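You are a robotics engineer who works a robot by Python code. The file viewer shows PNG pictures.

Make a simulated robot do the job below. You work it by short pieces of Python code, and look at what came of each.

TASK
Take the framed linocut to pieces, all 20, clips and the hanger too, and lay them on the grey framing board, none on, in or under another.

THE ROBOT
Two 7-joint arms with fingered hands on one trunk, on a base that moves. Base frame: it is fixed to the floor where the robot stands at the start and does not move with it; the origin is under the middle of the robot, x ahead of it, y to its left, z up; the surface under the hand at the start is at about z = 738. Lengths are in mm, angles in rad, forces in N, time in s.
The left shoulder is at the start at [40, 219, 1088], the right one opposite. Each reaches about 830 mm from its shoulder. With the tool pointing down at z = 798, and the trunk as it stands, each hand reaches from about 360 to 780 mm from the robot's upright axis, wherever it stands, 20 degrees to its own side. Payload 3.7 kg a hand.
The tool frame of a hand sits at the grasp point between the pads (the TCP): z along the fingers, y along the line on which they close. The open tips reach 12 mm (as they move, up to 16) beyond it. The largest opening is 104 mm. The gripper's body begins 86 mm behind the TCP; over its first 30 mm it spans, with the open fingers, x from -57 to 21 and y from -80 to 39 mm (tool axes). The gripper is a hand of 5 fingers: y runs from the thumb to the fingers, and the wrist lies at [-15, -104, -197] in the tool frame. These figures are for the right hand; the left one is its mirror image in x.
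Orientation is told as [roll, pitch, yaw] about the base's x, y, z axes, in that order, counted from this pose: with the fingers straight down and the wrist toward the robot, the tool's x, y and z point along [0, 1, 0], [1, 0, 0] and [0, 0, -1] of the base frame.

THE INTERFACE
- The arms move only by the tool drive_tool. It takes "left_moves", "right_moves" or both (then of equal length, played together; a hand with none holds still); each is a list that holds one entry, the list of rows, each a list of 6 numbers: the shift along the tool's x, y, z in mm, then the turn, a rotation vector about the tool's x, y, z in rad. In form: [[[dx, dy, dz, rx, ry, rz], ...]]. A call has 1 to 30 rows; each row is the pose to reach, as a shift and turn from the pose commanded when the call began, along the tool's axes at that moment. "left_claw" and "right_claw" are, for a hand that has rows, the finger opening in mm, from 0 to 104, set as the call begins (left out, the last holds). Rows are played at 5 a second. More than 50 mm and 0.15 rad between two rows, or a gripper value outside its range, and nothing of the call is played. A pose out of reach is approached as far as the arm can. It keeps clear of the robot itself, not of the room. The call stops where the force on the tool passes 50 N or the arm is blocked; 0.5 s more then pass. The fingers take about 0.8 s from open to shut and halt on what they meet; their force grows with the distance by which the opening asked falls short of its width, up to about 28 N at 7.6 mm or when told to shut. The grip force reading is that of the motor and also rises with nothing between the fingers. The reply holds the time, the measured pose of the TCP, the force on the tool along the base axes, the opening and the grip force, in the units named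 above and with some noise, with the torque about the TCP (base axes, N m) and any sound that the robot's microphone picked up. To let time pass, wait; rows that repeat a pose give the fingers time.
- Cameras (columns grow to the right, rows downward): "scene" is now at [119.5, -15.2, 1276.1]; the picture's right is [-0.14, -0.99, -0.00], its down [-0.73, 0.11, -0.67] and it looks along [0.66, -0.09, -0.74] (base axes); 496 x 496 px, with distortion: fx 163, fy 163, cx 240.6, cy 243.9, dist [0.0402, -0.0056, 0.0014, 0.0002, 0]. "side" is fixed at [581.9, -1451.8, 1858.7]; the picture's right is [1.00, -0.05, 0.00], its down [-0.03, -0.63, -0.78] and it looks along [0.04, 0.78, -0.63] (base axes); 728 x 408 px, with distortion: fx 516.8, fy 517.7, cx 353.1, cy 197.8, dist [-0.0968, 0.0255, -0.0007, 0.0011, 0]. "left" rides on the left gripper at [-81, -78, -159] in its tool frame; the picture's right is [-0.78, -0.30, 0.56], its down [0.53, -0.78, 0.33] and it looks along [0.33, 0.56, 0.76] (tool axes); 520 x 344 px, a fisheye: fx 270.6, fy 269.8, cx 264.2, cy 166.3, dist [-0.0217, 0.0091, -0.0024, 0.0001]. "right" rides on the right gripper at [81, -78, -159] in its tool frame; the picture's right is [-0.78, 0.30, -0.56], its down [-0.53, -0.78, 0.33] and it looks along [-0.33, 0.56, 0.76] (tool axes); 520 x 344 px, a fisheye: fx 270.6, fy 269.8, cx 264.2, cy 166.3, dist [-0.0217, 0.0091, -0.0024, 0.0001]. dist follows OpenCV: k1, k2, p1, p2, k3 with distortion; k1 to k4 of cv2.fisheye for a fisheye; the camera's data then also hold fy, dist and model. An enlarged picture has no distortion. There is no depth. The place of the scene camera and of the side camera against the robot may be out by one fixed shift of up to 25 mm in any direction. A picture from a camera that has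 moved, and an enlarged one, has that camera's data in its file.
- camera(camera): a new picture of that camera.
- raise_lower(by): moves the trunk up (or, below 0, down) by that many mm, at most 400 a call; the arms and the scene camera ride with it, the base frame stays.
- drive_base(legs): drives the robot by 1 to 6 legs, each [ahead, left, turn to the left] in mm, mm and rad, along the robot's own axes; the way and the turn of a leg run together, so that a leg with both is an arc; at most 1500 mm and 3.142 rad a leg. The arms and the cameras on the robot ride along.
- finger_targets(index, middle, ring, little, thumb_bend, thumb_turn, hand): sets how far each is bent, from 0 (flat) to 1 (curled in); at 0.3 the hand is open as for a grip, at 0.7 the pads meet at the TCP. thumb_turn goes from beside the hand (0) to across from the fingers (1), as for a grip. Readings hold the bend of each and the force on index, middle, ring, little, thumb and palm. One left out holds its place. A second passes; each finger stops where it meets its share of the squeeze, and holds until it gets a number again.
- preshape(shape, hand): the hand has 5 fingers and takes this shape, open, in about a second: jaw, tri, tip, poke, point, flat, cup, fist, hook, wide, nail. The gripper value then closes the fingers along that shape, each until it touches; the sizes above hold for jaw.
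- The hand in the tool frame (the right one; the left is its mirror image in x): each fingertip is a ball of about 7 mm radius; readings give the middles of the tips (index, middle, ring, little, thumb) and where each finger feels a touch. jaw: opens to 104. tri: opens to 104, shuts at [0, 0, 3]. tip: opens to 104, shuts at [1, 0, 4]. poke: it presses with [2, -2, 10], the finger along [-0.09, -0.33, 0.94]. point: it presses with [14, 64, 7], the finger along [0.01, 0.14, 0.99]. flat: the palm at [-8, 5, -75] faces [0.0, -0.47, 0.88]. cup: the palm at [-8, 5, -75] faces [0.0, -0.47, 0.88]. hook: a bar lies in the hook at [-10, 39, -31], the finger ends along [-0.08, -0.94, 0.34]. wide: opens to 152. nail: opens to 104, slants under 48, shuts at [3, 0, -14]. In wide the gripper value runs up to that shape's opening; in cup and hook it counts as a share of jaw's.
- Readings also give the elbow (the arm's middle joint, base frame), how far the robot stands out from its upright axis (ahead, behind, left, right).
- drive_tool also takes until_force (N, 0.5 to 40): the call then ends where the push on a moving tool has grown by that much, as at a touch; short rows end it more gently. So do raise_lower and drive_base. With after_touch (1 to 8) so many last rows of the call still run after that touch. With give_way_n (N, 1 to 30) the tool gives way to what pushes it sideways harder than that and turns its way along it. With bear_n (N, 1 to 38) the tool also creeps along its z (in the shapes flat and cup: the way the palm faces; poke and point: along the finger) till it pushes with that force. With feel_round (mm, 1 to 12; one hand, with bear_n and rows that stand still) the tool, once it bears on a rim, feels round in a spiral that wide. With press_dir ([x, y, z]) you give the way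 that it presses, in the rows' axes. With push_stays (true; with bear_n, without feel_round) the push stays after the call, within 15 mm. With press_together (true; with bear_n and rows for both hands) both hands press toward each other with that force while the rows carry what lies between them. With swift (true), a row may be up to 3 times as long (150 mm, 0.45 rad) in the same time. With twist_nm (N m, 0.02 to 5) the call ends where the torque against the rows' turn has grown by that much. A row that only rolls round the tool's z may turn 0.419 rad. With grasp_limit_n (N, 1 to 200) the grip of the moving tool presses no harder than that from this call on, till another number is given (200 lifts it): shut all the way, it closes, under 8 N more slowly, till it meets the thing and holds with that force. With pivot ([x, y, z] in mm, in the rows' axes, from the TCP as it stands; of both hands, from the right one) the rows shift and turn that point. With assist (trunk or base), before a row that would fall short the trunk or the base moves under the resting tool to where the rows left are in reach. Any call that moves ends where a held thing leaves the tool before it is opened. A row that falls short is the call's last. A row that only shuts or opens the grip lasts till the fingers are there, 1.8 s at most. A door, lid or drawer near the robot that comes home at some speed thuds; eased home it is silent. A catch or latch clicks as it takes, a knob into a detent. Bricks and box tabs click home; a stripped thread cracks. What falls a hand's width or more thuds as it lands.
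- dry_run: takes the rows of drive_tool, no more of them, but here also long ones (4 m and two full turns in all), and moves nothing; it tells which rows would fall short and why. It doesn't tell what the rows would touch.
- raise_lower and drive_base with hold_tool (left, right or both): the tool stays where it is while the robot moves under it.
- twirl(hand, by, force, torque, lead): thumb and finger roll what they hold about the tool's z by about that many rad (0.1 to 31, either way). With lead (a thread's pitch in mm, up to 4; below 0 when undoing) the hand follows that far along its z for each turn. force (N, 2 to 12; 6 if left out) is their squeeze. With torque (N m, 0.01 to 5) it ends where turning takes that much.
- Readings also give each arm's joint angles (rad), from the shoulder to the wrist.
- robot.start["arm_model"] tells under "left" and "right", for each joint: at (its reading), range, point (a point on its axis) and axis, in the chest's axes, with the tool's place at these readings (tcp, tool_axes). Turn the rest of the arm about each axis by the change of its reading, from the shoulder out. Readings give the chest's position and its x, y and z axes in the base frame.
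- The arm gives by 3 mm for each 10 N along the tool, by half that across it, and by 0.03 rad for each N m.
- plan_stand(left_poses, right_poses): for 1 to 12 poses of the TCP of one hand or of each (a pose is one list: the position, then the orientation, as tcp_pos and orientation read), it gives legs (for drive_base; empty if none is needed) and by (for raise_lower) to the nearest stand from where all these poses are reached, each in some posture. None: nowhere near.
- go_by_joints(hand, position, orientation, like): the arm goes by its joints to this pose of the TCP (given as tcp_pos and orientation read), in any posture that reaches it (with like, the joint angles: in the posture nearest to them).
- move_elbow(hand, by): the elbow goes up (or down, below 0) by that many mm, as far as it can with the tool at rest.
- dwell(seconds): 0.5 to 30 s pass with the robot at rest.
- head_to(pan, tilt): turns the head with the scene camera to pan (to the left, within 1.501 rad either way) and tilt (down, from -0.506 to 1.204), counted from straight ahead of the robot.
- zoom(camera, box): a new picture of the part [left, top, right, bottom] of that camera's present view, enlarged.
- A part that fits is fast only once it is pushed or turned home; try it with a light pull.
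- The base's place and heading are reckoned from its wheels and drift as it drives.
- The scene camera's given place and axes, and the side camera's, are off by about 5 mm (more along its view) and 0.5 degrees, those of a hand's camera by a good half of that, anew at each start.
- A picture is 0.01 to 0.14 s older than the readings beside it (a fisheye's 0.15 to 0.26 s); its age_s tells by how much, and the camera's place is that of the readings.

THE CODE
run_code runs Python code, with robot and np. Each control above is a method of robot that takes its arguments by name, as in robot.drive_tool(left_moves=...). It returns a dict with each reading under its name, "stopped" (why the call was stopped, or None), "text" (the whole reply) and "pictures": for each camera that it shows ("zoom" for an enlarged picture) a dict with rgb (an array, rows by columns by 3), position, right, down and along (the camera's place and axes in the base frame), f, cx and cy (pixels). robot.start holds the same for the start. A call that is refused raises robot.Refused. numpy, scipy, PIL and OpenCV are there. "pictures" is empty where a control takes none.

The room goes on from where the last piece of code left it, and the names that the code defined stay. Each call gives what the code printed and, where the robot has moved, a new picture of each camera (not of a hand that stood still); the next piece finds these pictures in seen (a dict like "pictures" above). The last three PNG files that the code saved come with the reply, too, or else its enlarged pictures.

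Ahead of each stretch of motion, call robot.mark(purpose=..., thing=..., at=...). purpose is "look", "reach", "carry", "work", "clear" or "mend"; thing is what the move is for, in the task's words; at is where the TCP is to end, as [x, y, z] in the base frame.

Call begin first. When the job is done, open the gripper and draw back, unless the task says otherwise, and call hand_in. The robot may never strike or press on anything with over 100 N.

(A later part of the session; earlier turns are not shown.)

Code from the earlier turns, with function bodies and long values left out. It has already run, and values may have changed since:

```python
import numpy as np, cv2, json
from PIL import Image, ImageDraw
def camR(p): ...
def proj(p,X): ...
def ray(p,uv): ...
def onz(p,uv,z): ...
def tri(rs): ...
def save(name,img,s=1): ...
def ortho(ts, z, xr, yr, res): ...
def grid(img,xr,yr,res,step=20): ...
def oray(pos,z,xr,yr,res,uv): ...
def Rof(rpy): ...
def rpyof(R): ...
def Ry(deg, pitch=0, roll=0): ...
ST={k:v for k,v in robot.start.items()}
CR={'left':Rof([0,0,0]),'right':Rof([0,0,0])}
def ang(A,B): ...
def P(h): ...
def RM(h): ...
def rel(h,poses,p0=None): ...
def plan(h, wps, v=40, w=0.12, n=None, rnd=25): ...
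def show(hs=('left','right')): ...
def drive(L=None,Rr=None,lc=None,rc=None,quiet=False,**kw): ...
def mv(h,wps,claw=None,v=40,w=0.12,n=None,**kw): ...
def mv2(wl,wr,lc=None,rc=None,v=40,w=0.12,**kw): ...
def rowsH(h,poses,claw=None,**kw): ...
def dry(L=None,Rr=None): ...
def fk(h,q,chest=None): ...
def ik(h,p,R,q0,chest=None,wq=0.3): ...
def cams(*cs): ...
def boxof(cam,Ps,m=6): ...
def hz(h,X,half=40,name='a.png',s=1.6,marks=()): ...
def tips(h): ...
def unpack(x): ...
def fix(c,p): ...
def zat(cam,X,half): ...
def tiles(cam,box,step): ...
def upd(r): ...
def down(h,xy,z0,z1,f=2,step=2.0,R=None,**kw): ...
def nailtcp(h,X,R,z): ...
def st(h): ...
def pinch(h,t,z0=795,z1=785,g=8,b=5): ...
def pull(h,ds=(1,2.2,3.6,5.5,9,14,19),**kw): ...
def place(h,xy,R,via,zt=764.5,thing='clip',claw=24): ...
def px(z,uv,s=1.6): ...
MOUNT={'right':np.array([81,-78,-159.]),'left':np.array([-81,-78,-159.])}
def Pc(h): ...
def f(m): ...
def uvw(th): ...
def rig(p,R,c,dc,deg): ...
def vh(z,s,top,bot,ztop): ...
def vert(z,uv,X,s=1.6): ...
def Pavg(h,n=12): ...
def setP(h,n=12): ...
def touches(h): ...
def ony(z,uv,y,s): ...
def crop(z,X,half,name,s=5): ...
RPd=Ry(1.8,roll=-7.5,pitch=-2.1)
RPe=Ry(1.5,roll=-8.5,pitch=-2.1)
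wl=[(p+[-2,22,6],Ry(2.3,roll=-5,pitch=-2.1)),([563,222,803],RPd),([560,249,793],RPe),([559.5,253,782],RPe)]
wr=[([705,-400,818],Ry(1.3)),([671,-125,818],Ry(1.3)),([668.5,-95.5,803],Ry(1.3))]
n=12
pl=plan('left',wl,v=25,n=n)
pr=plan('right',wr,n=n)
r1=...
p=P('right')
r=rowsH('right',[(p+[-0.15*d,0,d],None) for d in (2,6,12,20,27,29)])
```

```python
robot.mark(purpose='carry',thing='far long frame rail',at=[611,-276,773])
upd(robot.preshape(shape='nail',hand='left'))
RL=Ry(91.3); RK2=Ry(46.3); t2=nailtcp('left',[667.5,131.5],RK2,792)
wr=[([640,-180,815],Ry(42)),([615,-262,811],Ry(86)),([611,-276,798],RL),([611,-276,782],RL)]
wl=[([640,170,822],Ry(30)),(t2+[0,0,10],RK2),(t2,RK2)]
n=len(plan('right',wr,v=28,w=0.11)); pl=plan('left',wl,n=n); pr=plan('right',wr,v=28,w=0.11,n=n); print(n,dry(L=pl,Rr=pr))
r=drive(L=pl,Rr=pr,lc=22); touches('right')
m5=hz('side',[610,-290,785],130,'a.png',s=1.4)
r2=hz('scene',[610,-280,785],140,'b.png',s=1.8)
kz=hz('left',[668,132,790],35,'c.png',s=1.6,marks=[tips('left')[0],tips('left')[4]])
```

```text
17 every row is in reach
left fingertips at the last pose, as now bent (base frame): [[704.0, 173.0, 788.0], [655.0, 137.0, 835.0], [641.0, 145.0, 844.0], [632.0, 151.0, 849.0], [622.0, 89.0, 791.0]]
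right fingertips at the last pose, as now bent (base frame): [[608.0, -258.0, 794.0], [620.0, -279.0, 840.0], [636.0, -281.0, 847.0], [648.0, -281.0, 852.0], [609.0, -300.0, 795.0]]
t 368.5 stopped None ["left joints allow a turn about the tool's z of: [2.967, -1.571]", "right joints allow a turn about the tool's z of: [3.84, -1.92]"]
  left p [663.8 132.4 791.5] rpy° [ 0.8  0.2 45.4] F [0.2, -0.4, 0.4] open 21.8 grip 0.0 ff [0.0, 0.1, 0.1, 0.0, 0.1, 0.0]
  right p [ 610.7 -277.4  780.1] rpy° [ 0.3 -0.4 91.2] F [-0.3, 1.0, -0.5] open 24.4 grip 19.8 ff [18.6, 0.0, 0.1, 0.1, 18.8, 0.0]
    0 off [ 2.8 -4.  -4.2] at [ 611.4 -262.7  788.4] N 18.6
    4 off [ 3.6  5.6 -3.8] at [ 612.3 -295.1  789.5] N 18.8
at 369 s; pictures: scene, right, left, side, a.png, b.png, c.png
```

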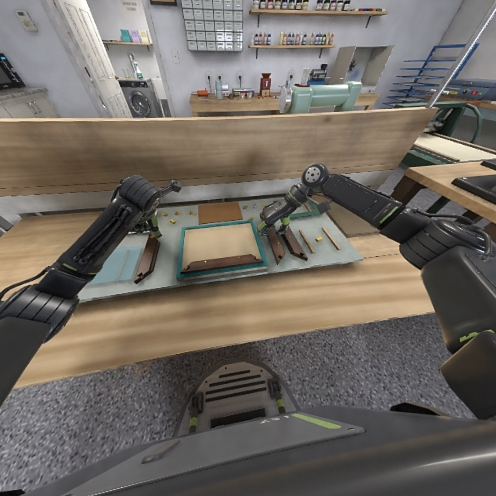

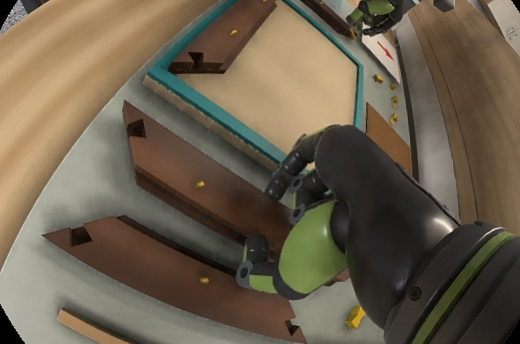

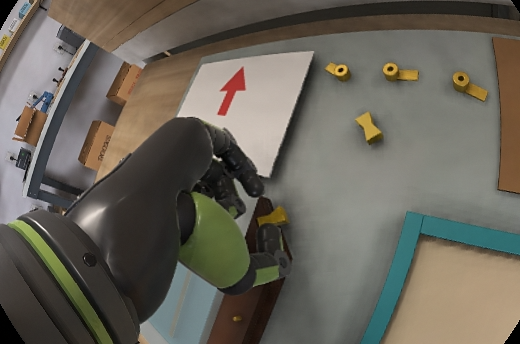

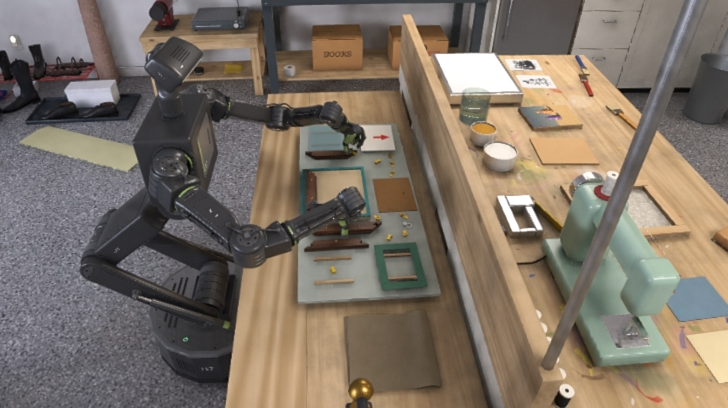

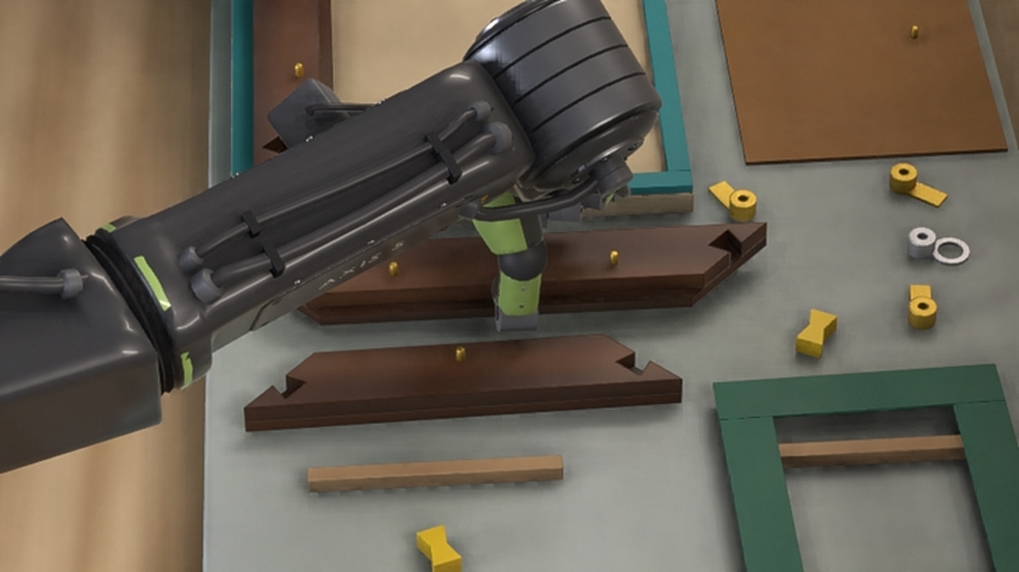

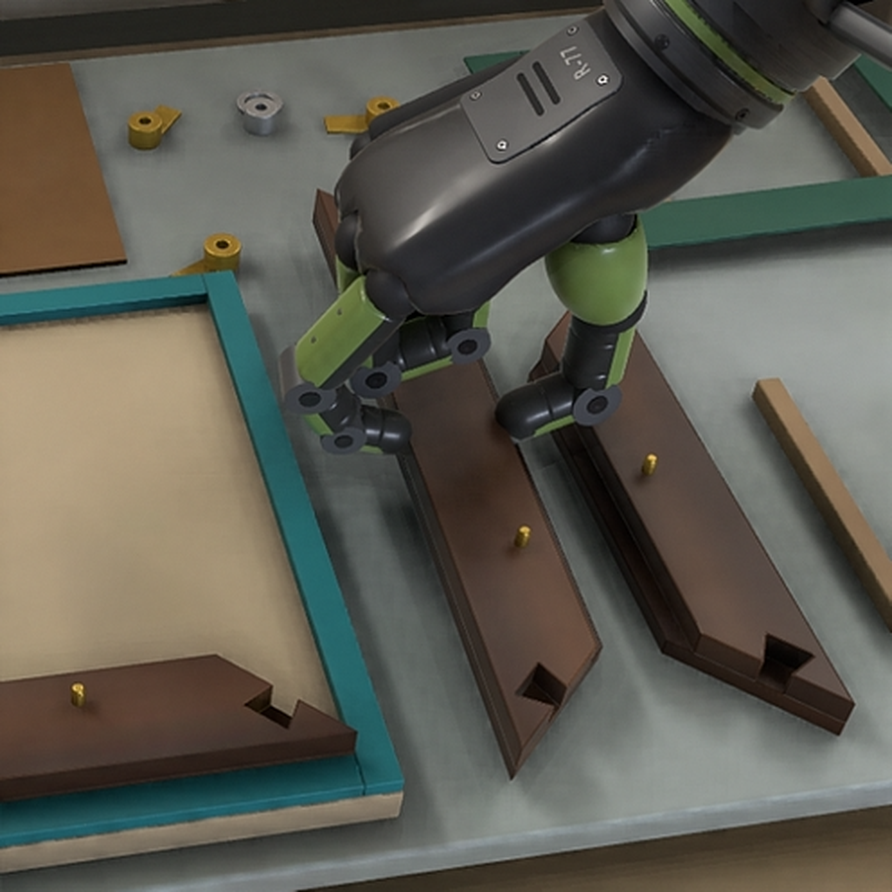

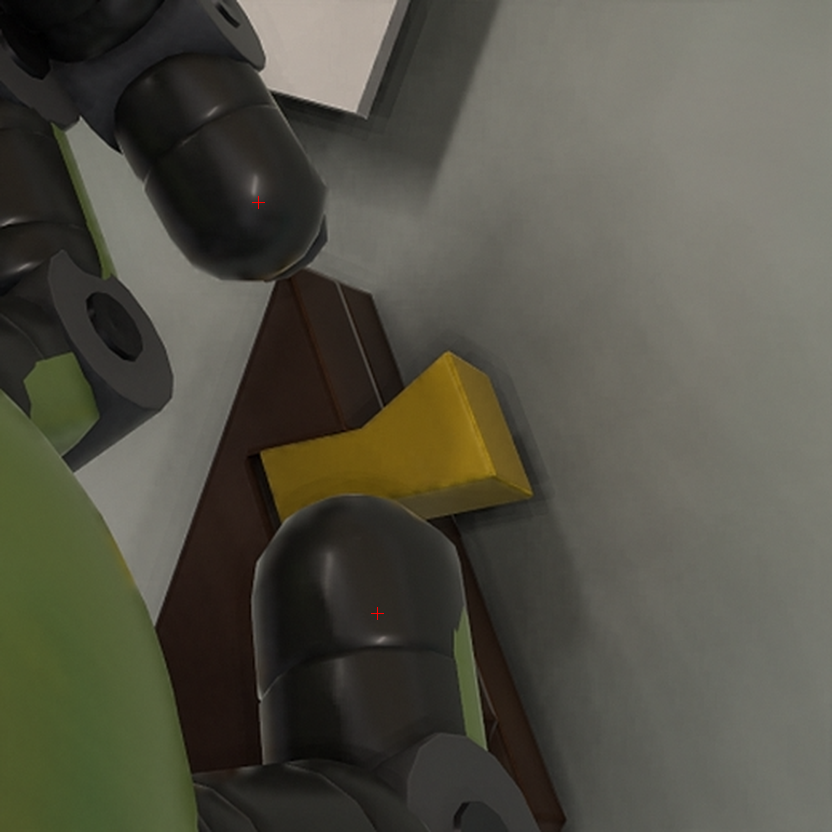

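```python
r=down('right',[611,-276.5],777,768,f=2.5,step=1.7); touches('right')
p=P('right'); robot.mark(purpose='clear',thing='far long frame rail',at=[600,-285,815])
r=rowsH('right',[(p+[0,0,0.3],None),(p+[0,0,0.8],None),(p+[0,0,6],None),(p+[-1,0,18],None),(p+[-5,-4,34],Ry(86)),(p+[-10,-8,44],Ry(82))],claw=38,quiet=True)
T0=np.array(kz['position'])-RM('left')@MOUNT['left']; print(T0,P('left'))
zt=791.7; zz=785.4+(T0[2]-zt)
a=onz(kz,px(kz,(448,351)),zz); b=onz(kz,px(kz,(497,476)),zz); print(a,b,np.linalg.norm(a-b))
tg=((a+b)/2-T0)[:2]+2*np.array([-0.72,0.69])-(CR['left']@[-2.7,-1.0,0])[:2]; print('shift',tg)
ST['left_tcp_pos']=[664,132.5,zt]
t=np.array([664,132.5])+tg
robot.mark(purpose='reach',thing='corner key',at=[t[0],t[1],771])
r=rowsH('left',[([t[0],t[1],z_],None) for z_ in (788,782.5,777.5,774,771)],until_force=2)
if not r['stopped']:
    p=P('left')
    r=rowsH('left',[(p,None)]*3,claw=0,grasp_limit_n=8); touches('left')
    robot.mark(purpose='work',thing='corner key',at=[t[0],t[1],792])
    p=P('left')
    r=rowsH('left',[(p+[0,0,d],None) for d in (1.5,3.5,6,9,13,18,21)]); touches('left')
ks=hz('left',[668,132,797],45,'b.png',s=1.6)
m5=hz('side',[610,-290,785],130,'a.png',s=1.4)
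```

```text
t 370.1 stopped stopped in row 5 (right hand): the force on the tool changed by as much as was asked; the commanded pose now lies on the row's line, as far along as the tool got ["right joints allow a turn about the tool's z of: [3.84, -1.92]", "stopped in row 5 (right hand): the force on the tool changed by as much as was asked; the commanded pose now lies on the row's line, as far along as the tool got"]
  right p [ 612.2 -276.2  773.2] rpy° [ 0.3 -0.3 91.2] F [0.2, -0.3, 0.2] open 24.4 grip 20.2 ff [19.2, 0.1, 0.0, 0.1, 19.8, 0.0]
    0 off [ 2.5 -3.6 -3.4] at [ 612.6 -261.1  782.3] N 19.2
    4 off [ 2.8  7.  -4.4] at [ 613.1 -292.5  782. ] N 19.8
[663.79 133.71 794.3 ] [663.4 132.4 791.6]
[672.96 131.   788.  ] [664.33 122.12 788.  ] 12.379699120071068
shift [ 2.15 -3.18]
t 373.6 stopped None ["left joints allow a turn about the tool's z of: [2.793, -1.571]"]
  left p [664.8 131.  772.1] rpy° [ 0.9  0.2 45.4] F [0.6, 0.3, 1.9] open 21.7 grip 0.1 ff [0.0, 0.1, 0.0, 0.1, 0.0, 0.0]
t 375.1 stopped None ["left joints allow a turn about the tool's z of: [2.793, -1.571]"]
  left p [664.8 130.9 772.4] rpy° [ 0.8  0.2 45.4] F [-1.1, 0.2, 0.2] open 6.8 grip 6.5 ff [4.8, 0.0, 0.0, 0.0, 4.9, 0.0]
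    0 off [-2.8 -3.8 -1.6] at [671.4 130.2 783.4] N 4.8
    4 off [ 4.9  2.7 -2.7] at [662.2 122.2 784.9] N 4.9
t 376.9 stopped None ["left joints allow a turn about the tool's z of: [2.793, -1.571]"]
  left p [665.8 128.7 792.8] rpy° [ 0.8  0.2 45.4] F [-0.2, -0.6, -0.8] open 5.5 grip 8.0 ff [7.1, 0.1, 0.0, 0.0, 7.2, 0.1]
    0 off [-2.5 -5.7 -3. ] at [672.4 126.8 802.9] N 7.1
    4 off [ 5.2  2.2 -4.3] at [663.  120.1 803.7] N 7.2
at 377 s; pictures: scene, right, left, side, b.png, a.png
```

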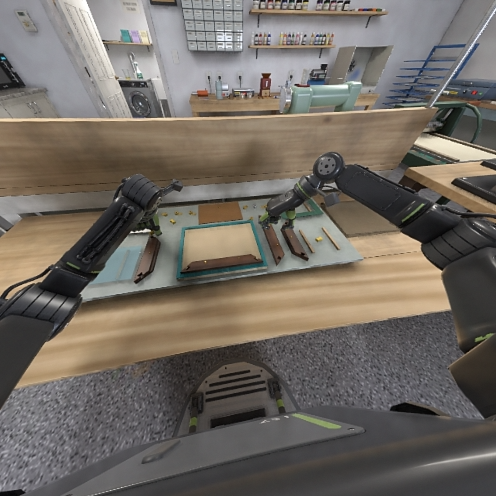

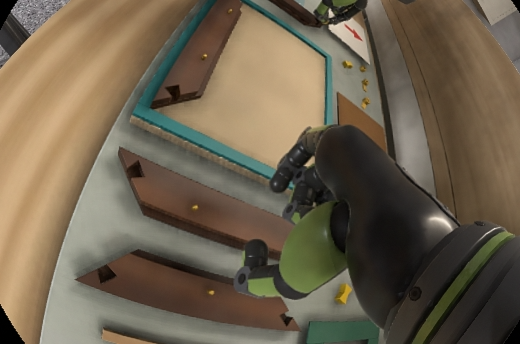

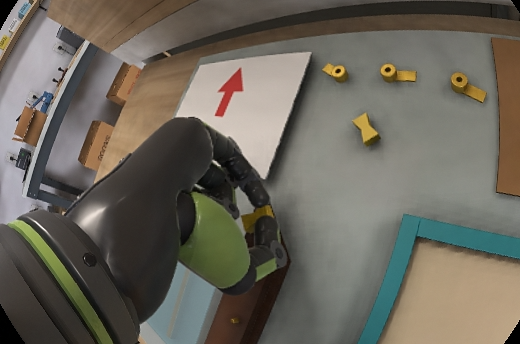

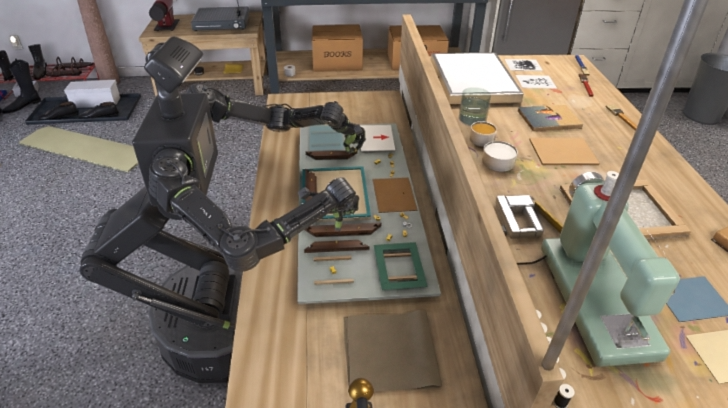

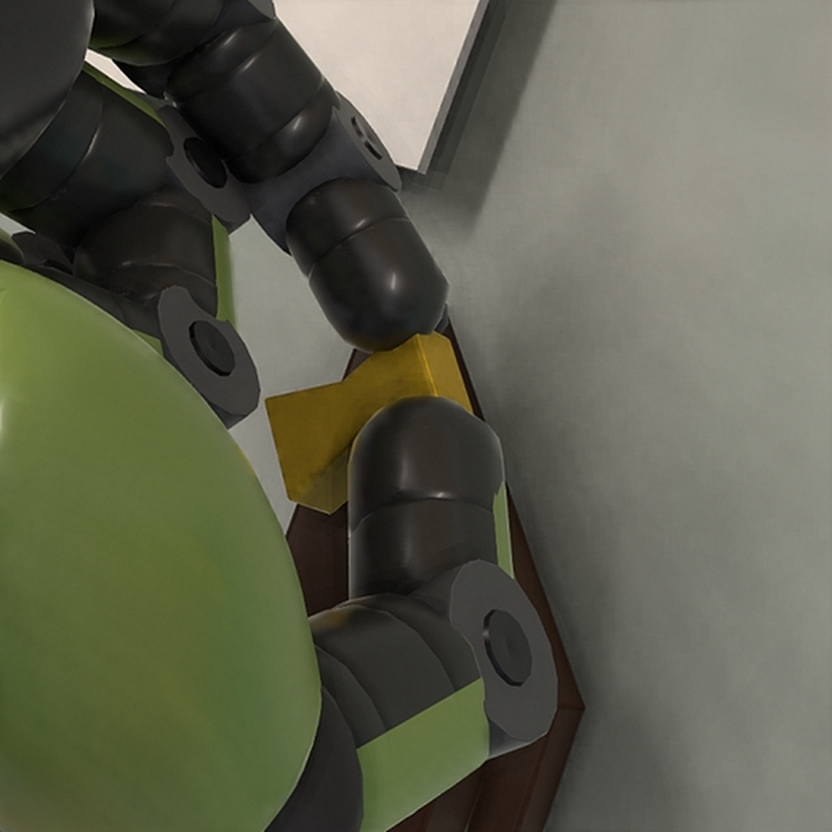

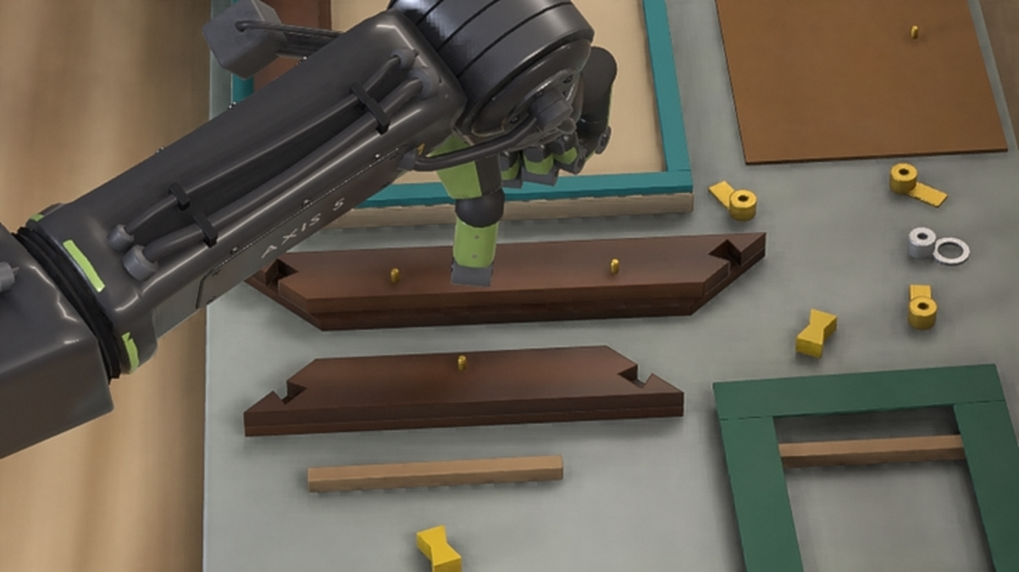

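```python
print(P('left'),P('right'))
hz('scene',np.array([650,50,775]),260,'a.png')
hz('side',np.array([650,-50,775]),450,'b.png')
```

```text
[665.8 128.7 792.8] [ 599.8 -283.8  816.6]
at 377 s; pictures: a.png, b.png
```

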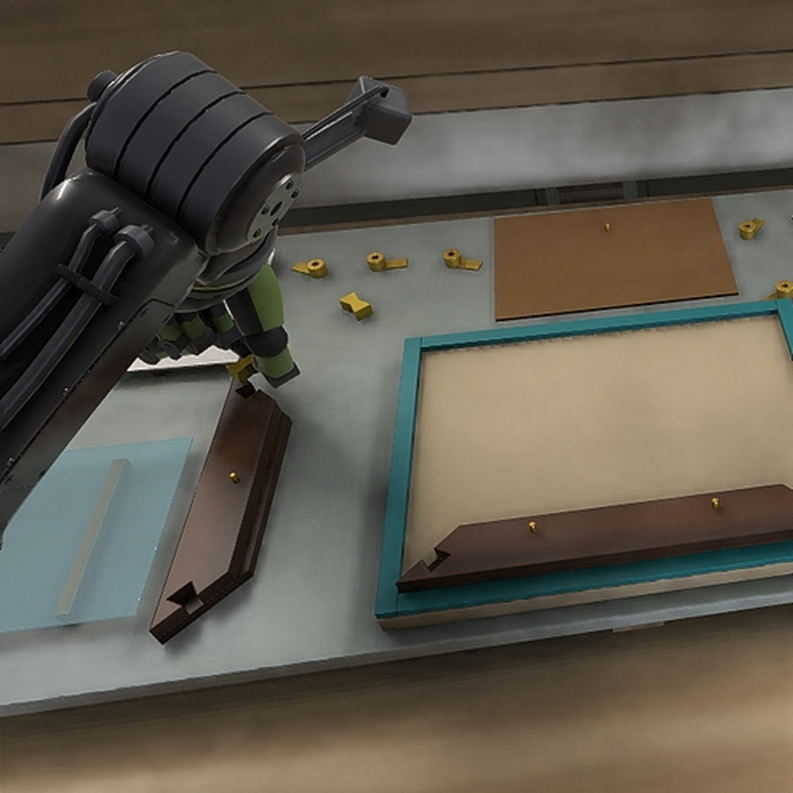

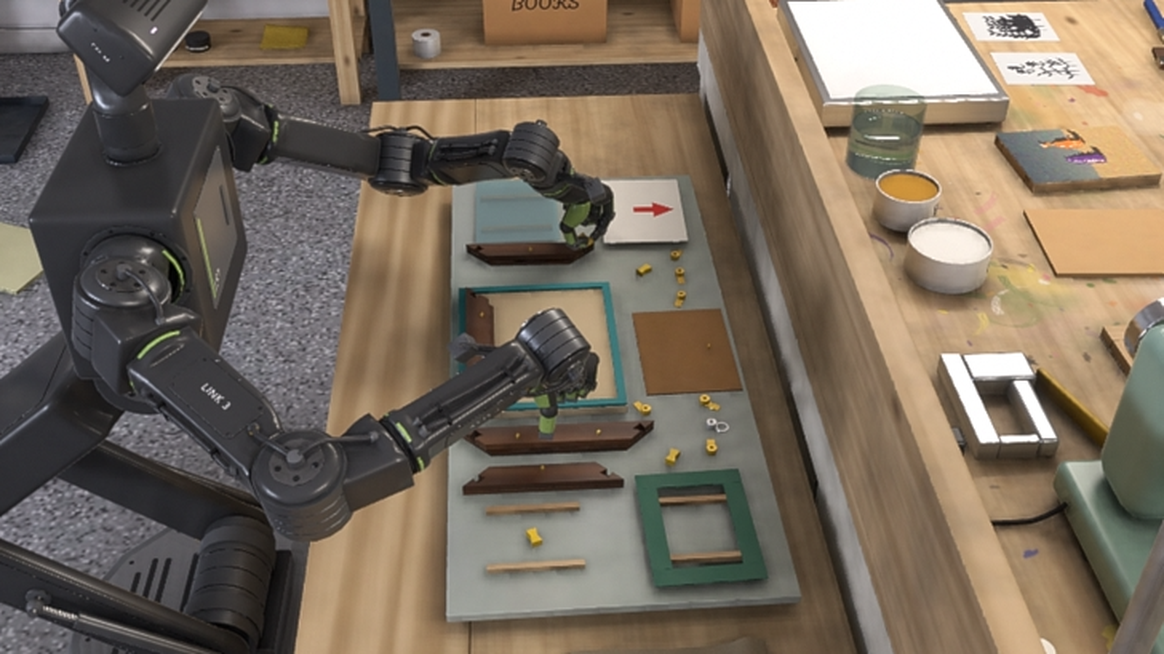

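```python
R=CR['left']
ok=place('left',(746,32),R,[([700,88,797],R),([738,42,790],R)],zt=767,thing='corner key',claw=24)
print(ok); show('left')
hz('left',np.array([746,32,775]),70,'a.png')
hz('scene',np.array([700,30,775]),200,'b.png')
```

```text
left p [743.3  33.3 776.6] rpy° [ 0.9  0.1 45.4] F [0.1, -0.4, -0.9] open 5.5 grip 8.2 ff [7.1, 0.1, 0.1, 0.1, 7.0, 0.0]
  left p [746.8  31.2 767. ] rpy° [ 0.8  0.1 45.4] F [-0.8, 0.2, -0.6] open 5.0 grip 8.0 ff [7.2, 0.1, 0.0, 0.0, 7.6, 0.1]
True
  left p [743.3  30.7 804. ] rpy° [ 0.8  0.1 45.4] F [-0.4, 0.3, -0.3] open 24.0 grip 0.1 ff [0.1, 0.1, 0.1, 0.1, 0.1, 0.1]
at 382 s; pictures: scene, left, side, a.png, b.png
```

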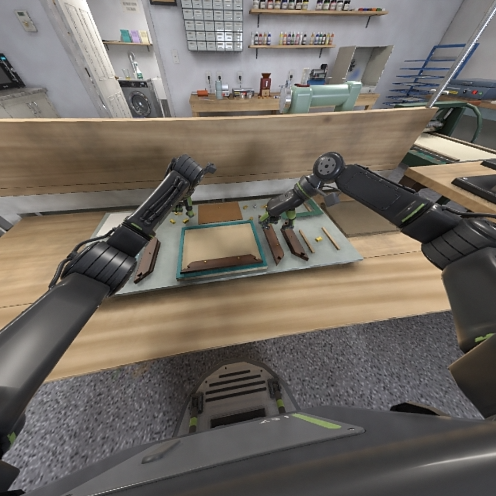

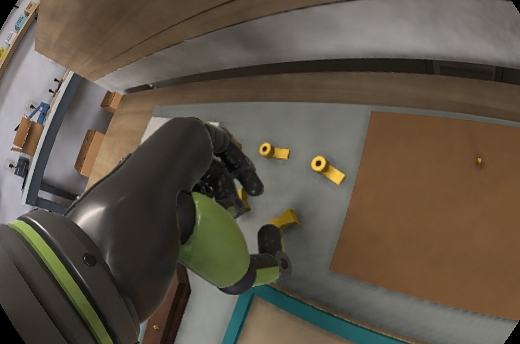

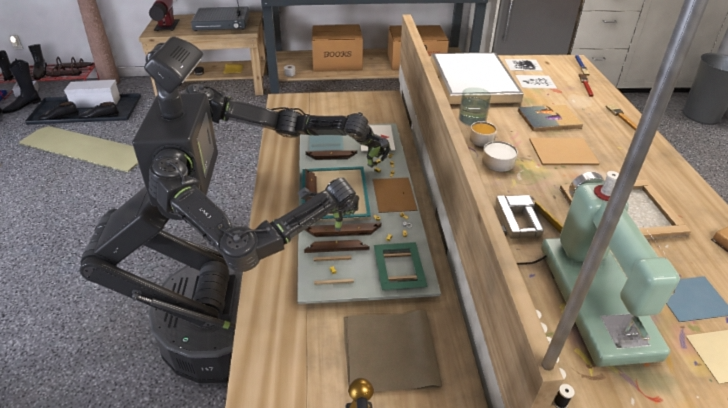

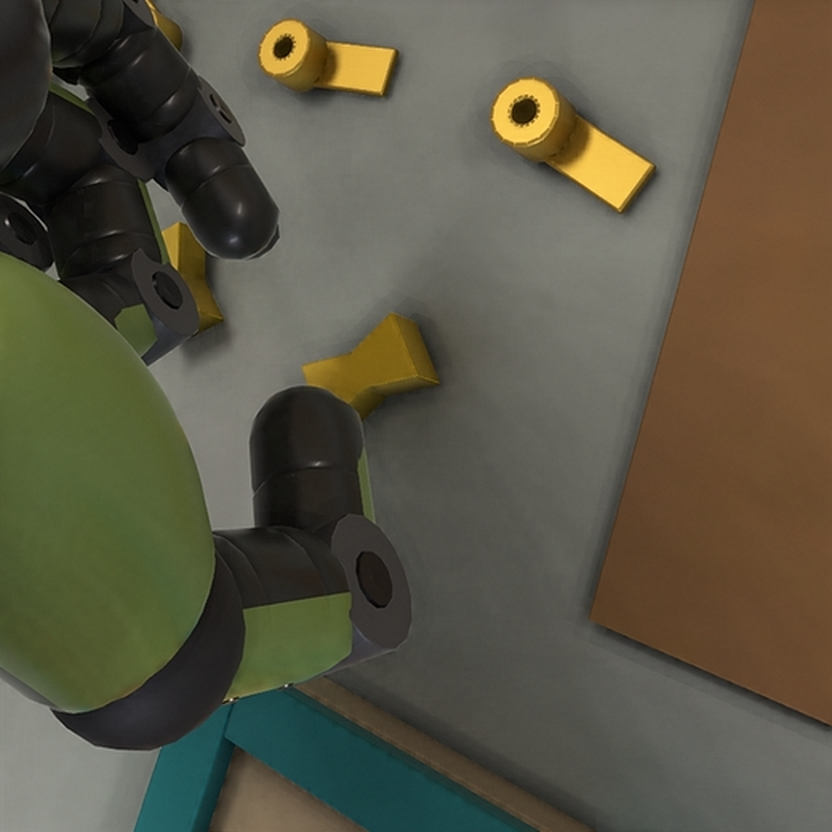

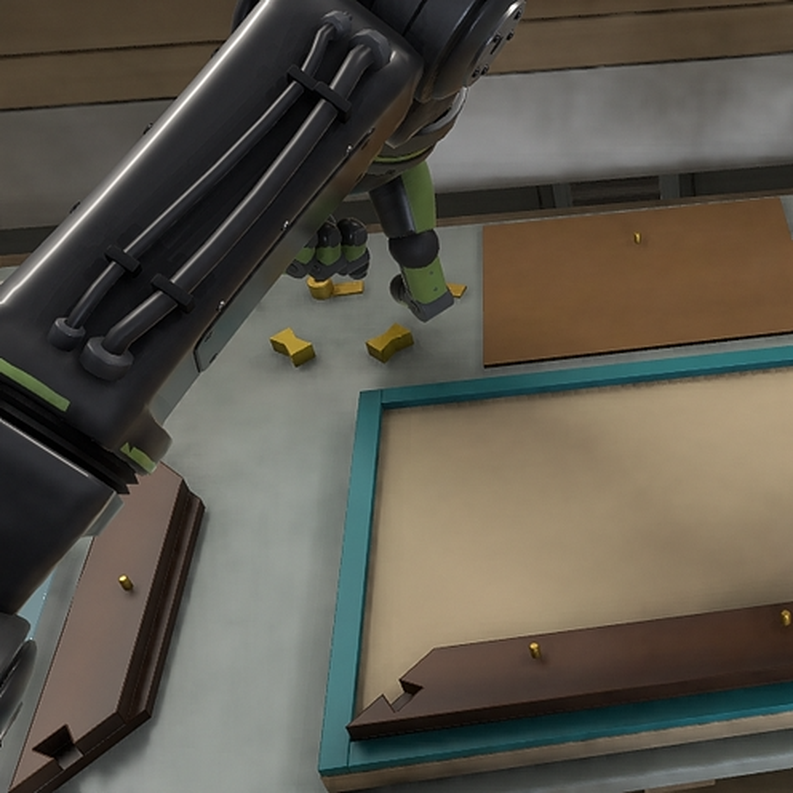

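```python
hz('right',np.array([540,-90,790]),150,'a.png')
hz('scene',np.array([506,-97,795]),150,'b.png')
hz('side',np.array([520,-60,790]),150,'c.png')
```

```text
at 382 s; pictures: a.png, b.png, c.png
```

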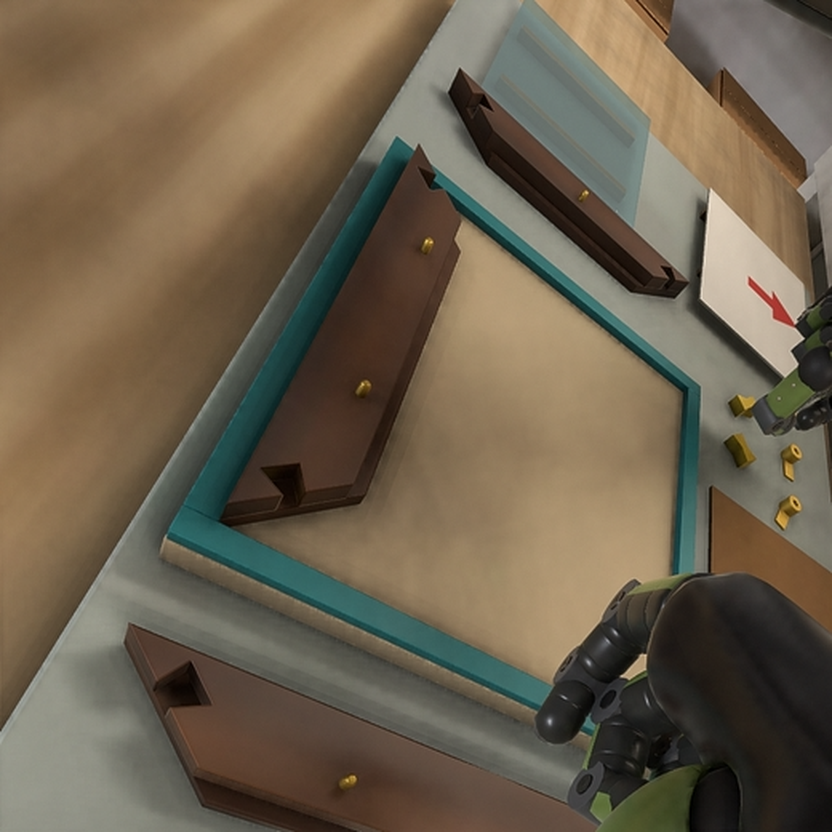

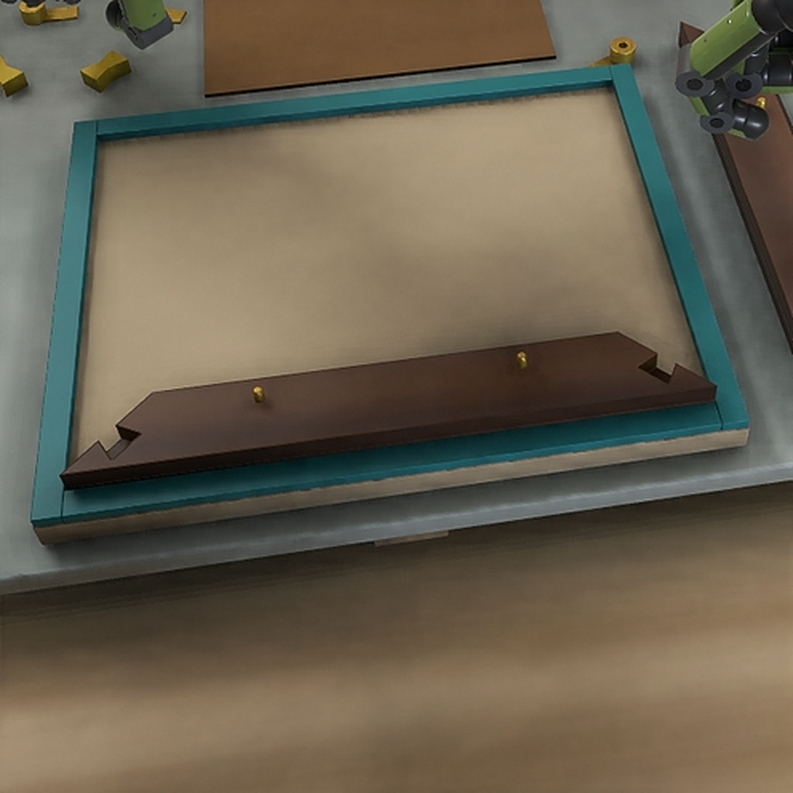

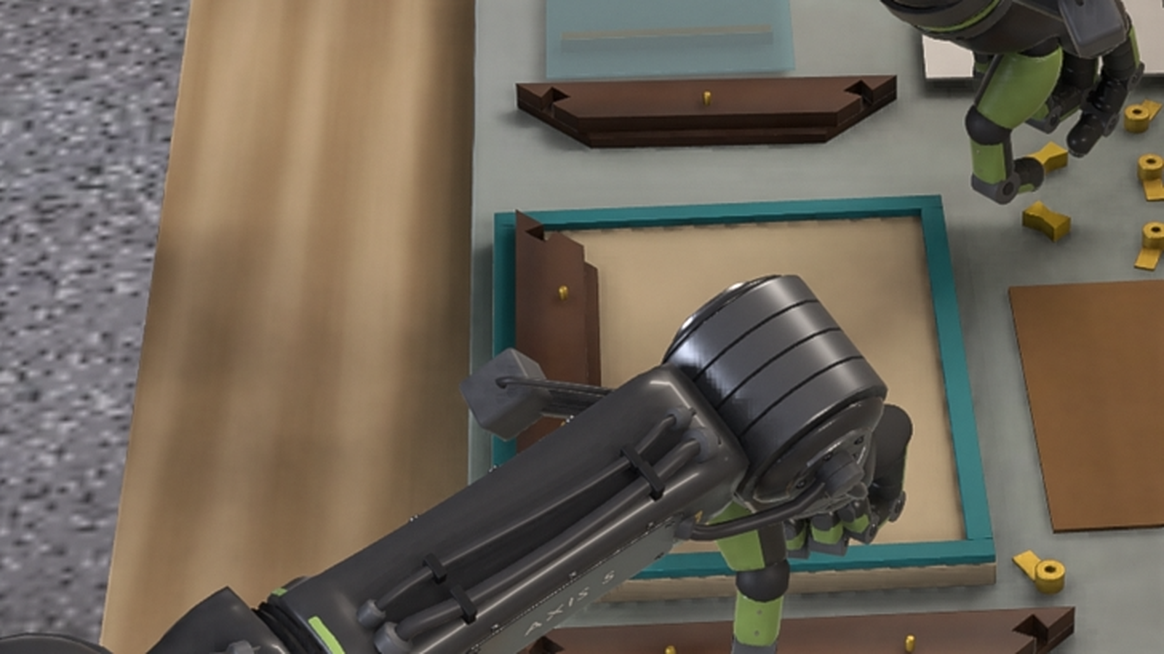

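```python
hz('right',np.array([695,160,780]),30,'a.png')
hz('right',np.array([620,170,780]),30,'b.png')
hz('side',np.array([790,-480,780]),60,'c.png')
print(seen['right']['position'],seen['left']['position'])
```

```text
[ 509.  -351.3  978.8] [748.6 -82.8 961.4]
at 382 s; pictures: a.png, b.png, c.png
```

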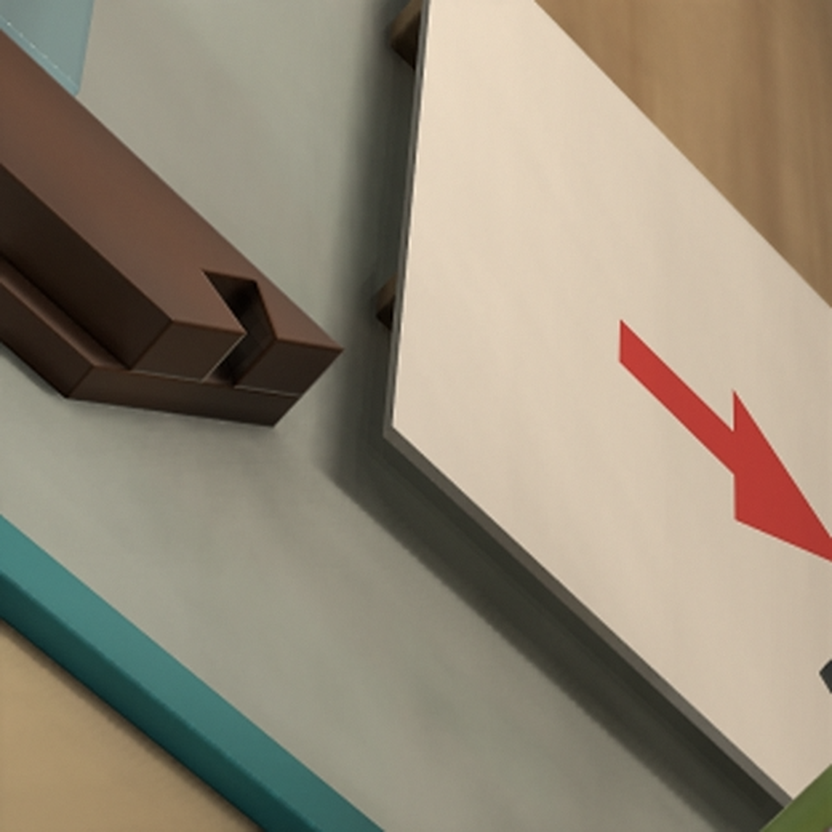

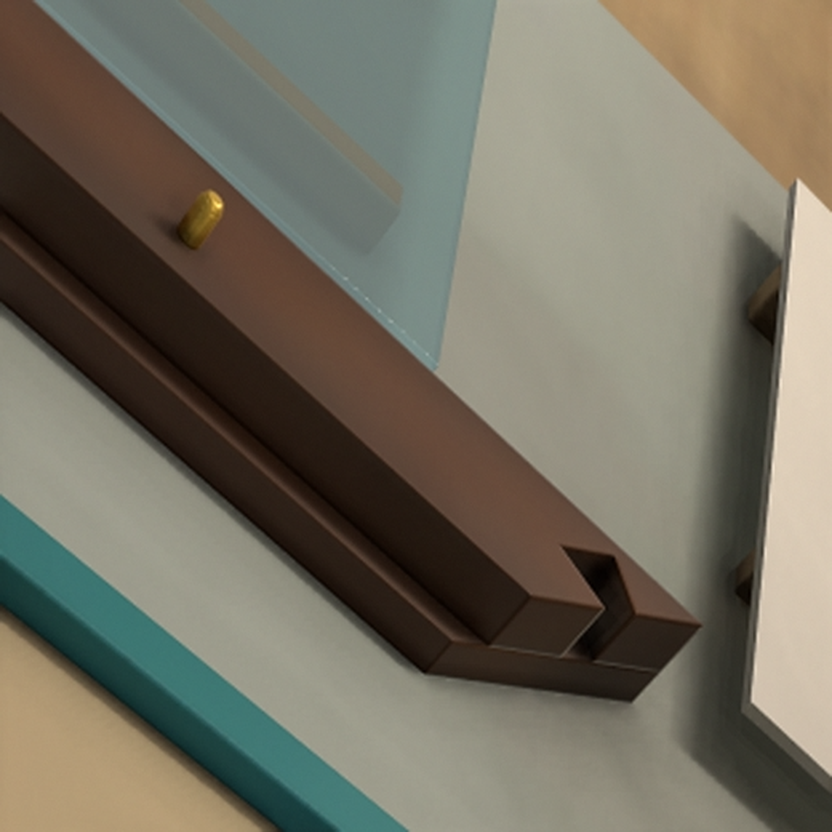

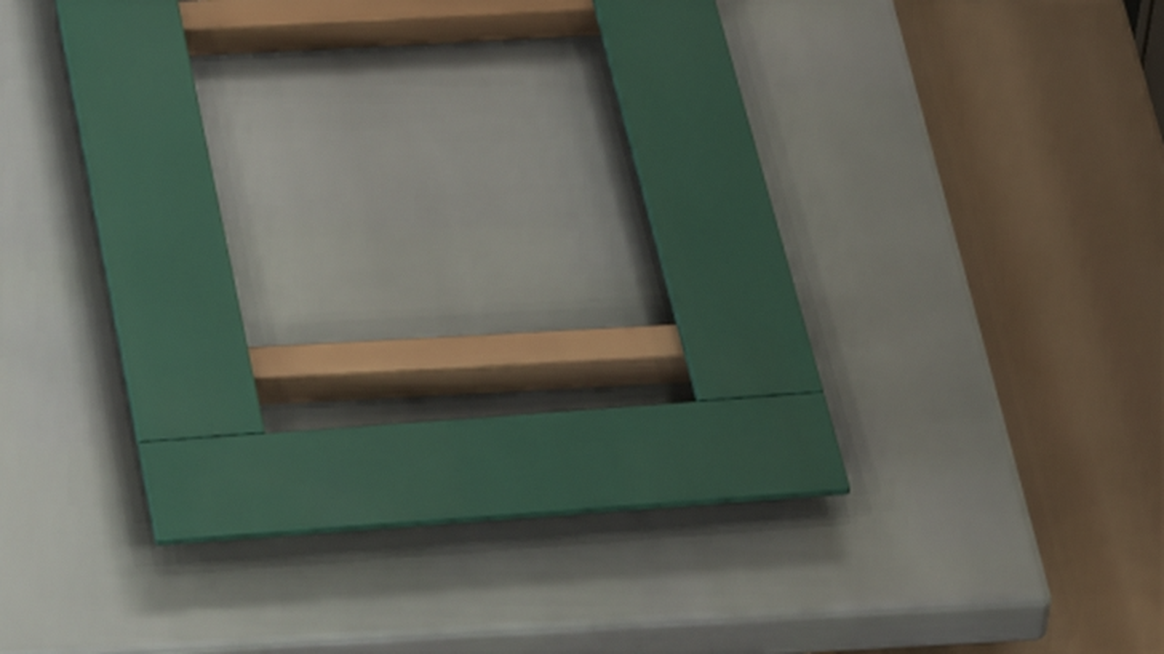

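```python
hz('side',np.array([780,-200,773]),50,'a.png')
hz('scene',np.array([722,-60,773]),60,'b.png')
s=robot.start['pictures']['side']['rgb']; s2=robot.start['pictures']['scene']['rgb']
a=Image.fromarray(s[110:330,280:460]).resize((720,880),Image.LANCZOS)
b=Image.fromarray(s2[180:310,90:380]).resize((1160,520),Image.LANCZOS)
im=Image.new('RGB',(1880,880)); im.paste(a,(0,0)); im.paste(b,(720,0)); im.save('c.png')
```

```text
at 382 s; pictures: a.png, b.png, c.png
```

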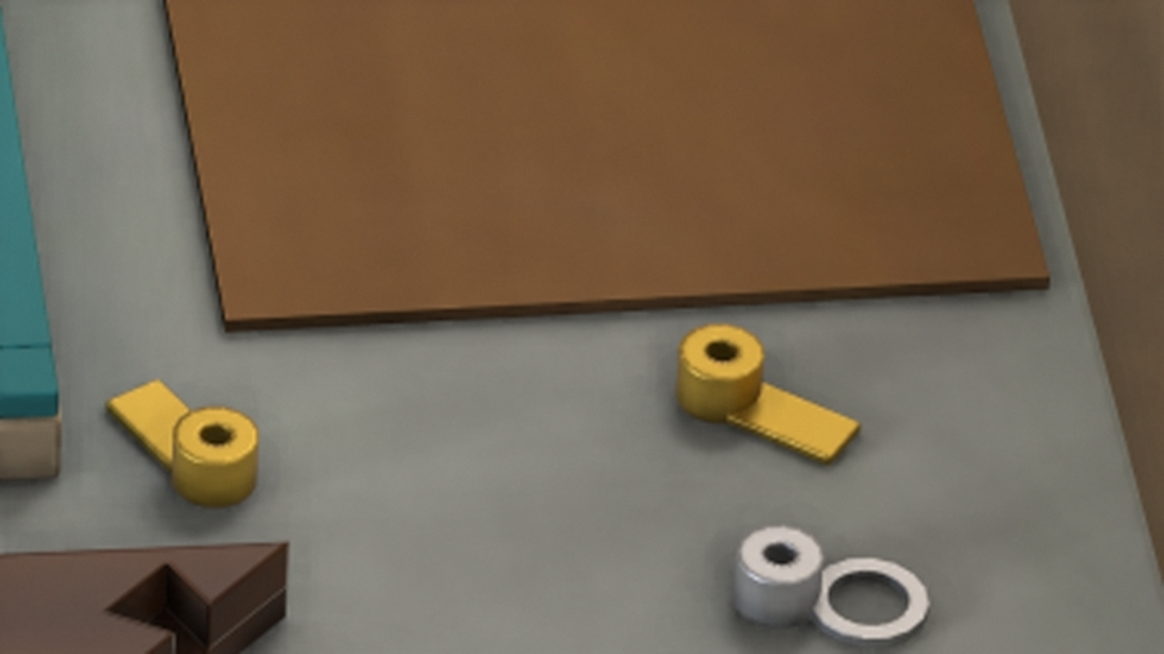

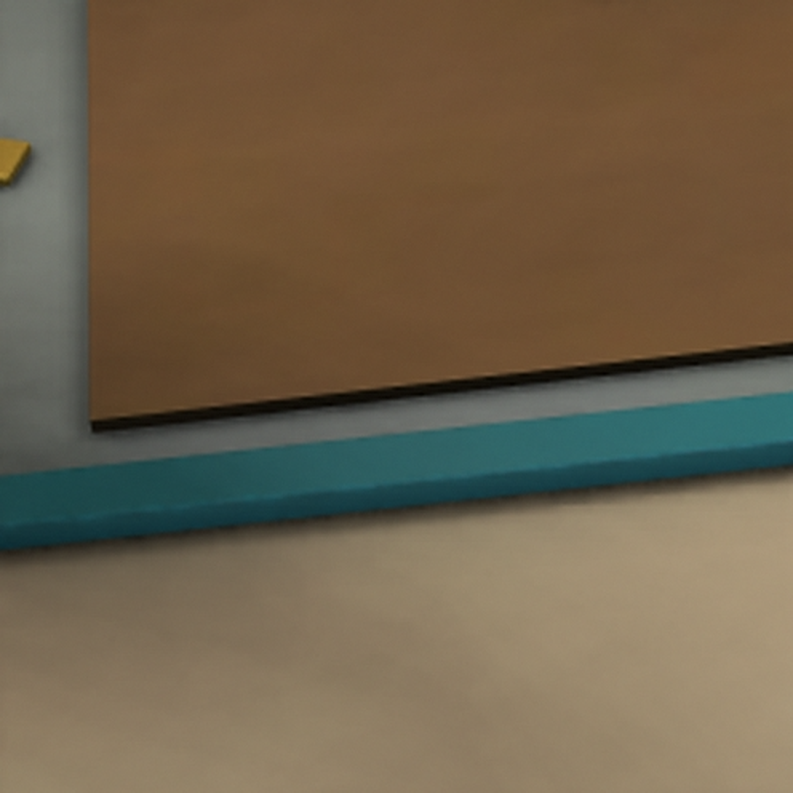

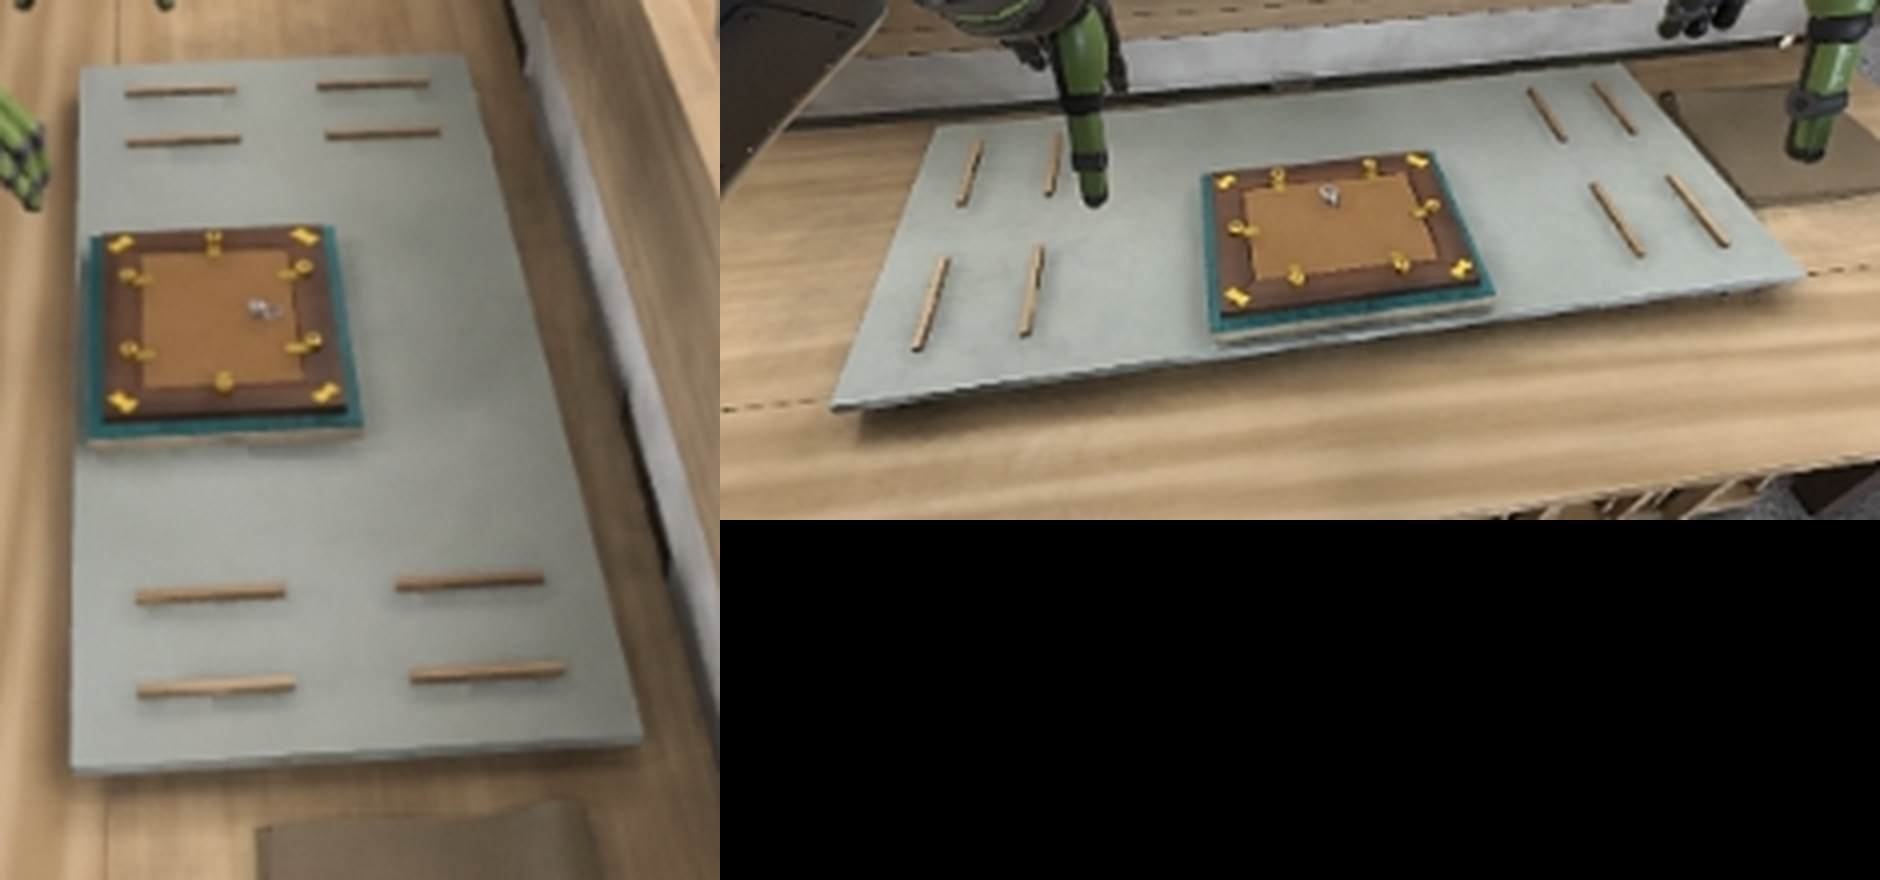

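```python
z=hz('right',np.array([690,156,785]),10,'a.png',s=2)
print(z['f'],z['rgb'].shape,z['position'])
z2=hz('scene',np.array([730,-430,785]),40,'b.png',s=2)
z3=hz('side',np.array([740,-510,785]),20,'c.png',s=2)
print(z2['f'],z3['f'])
```

```text
1939.8 (520, 520, 3) [ 507.77 -348.83  979.67]
2683.6 7548.9
at 382 s; pictures: a.png, b.png, c.png
```

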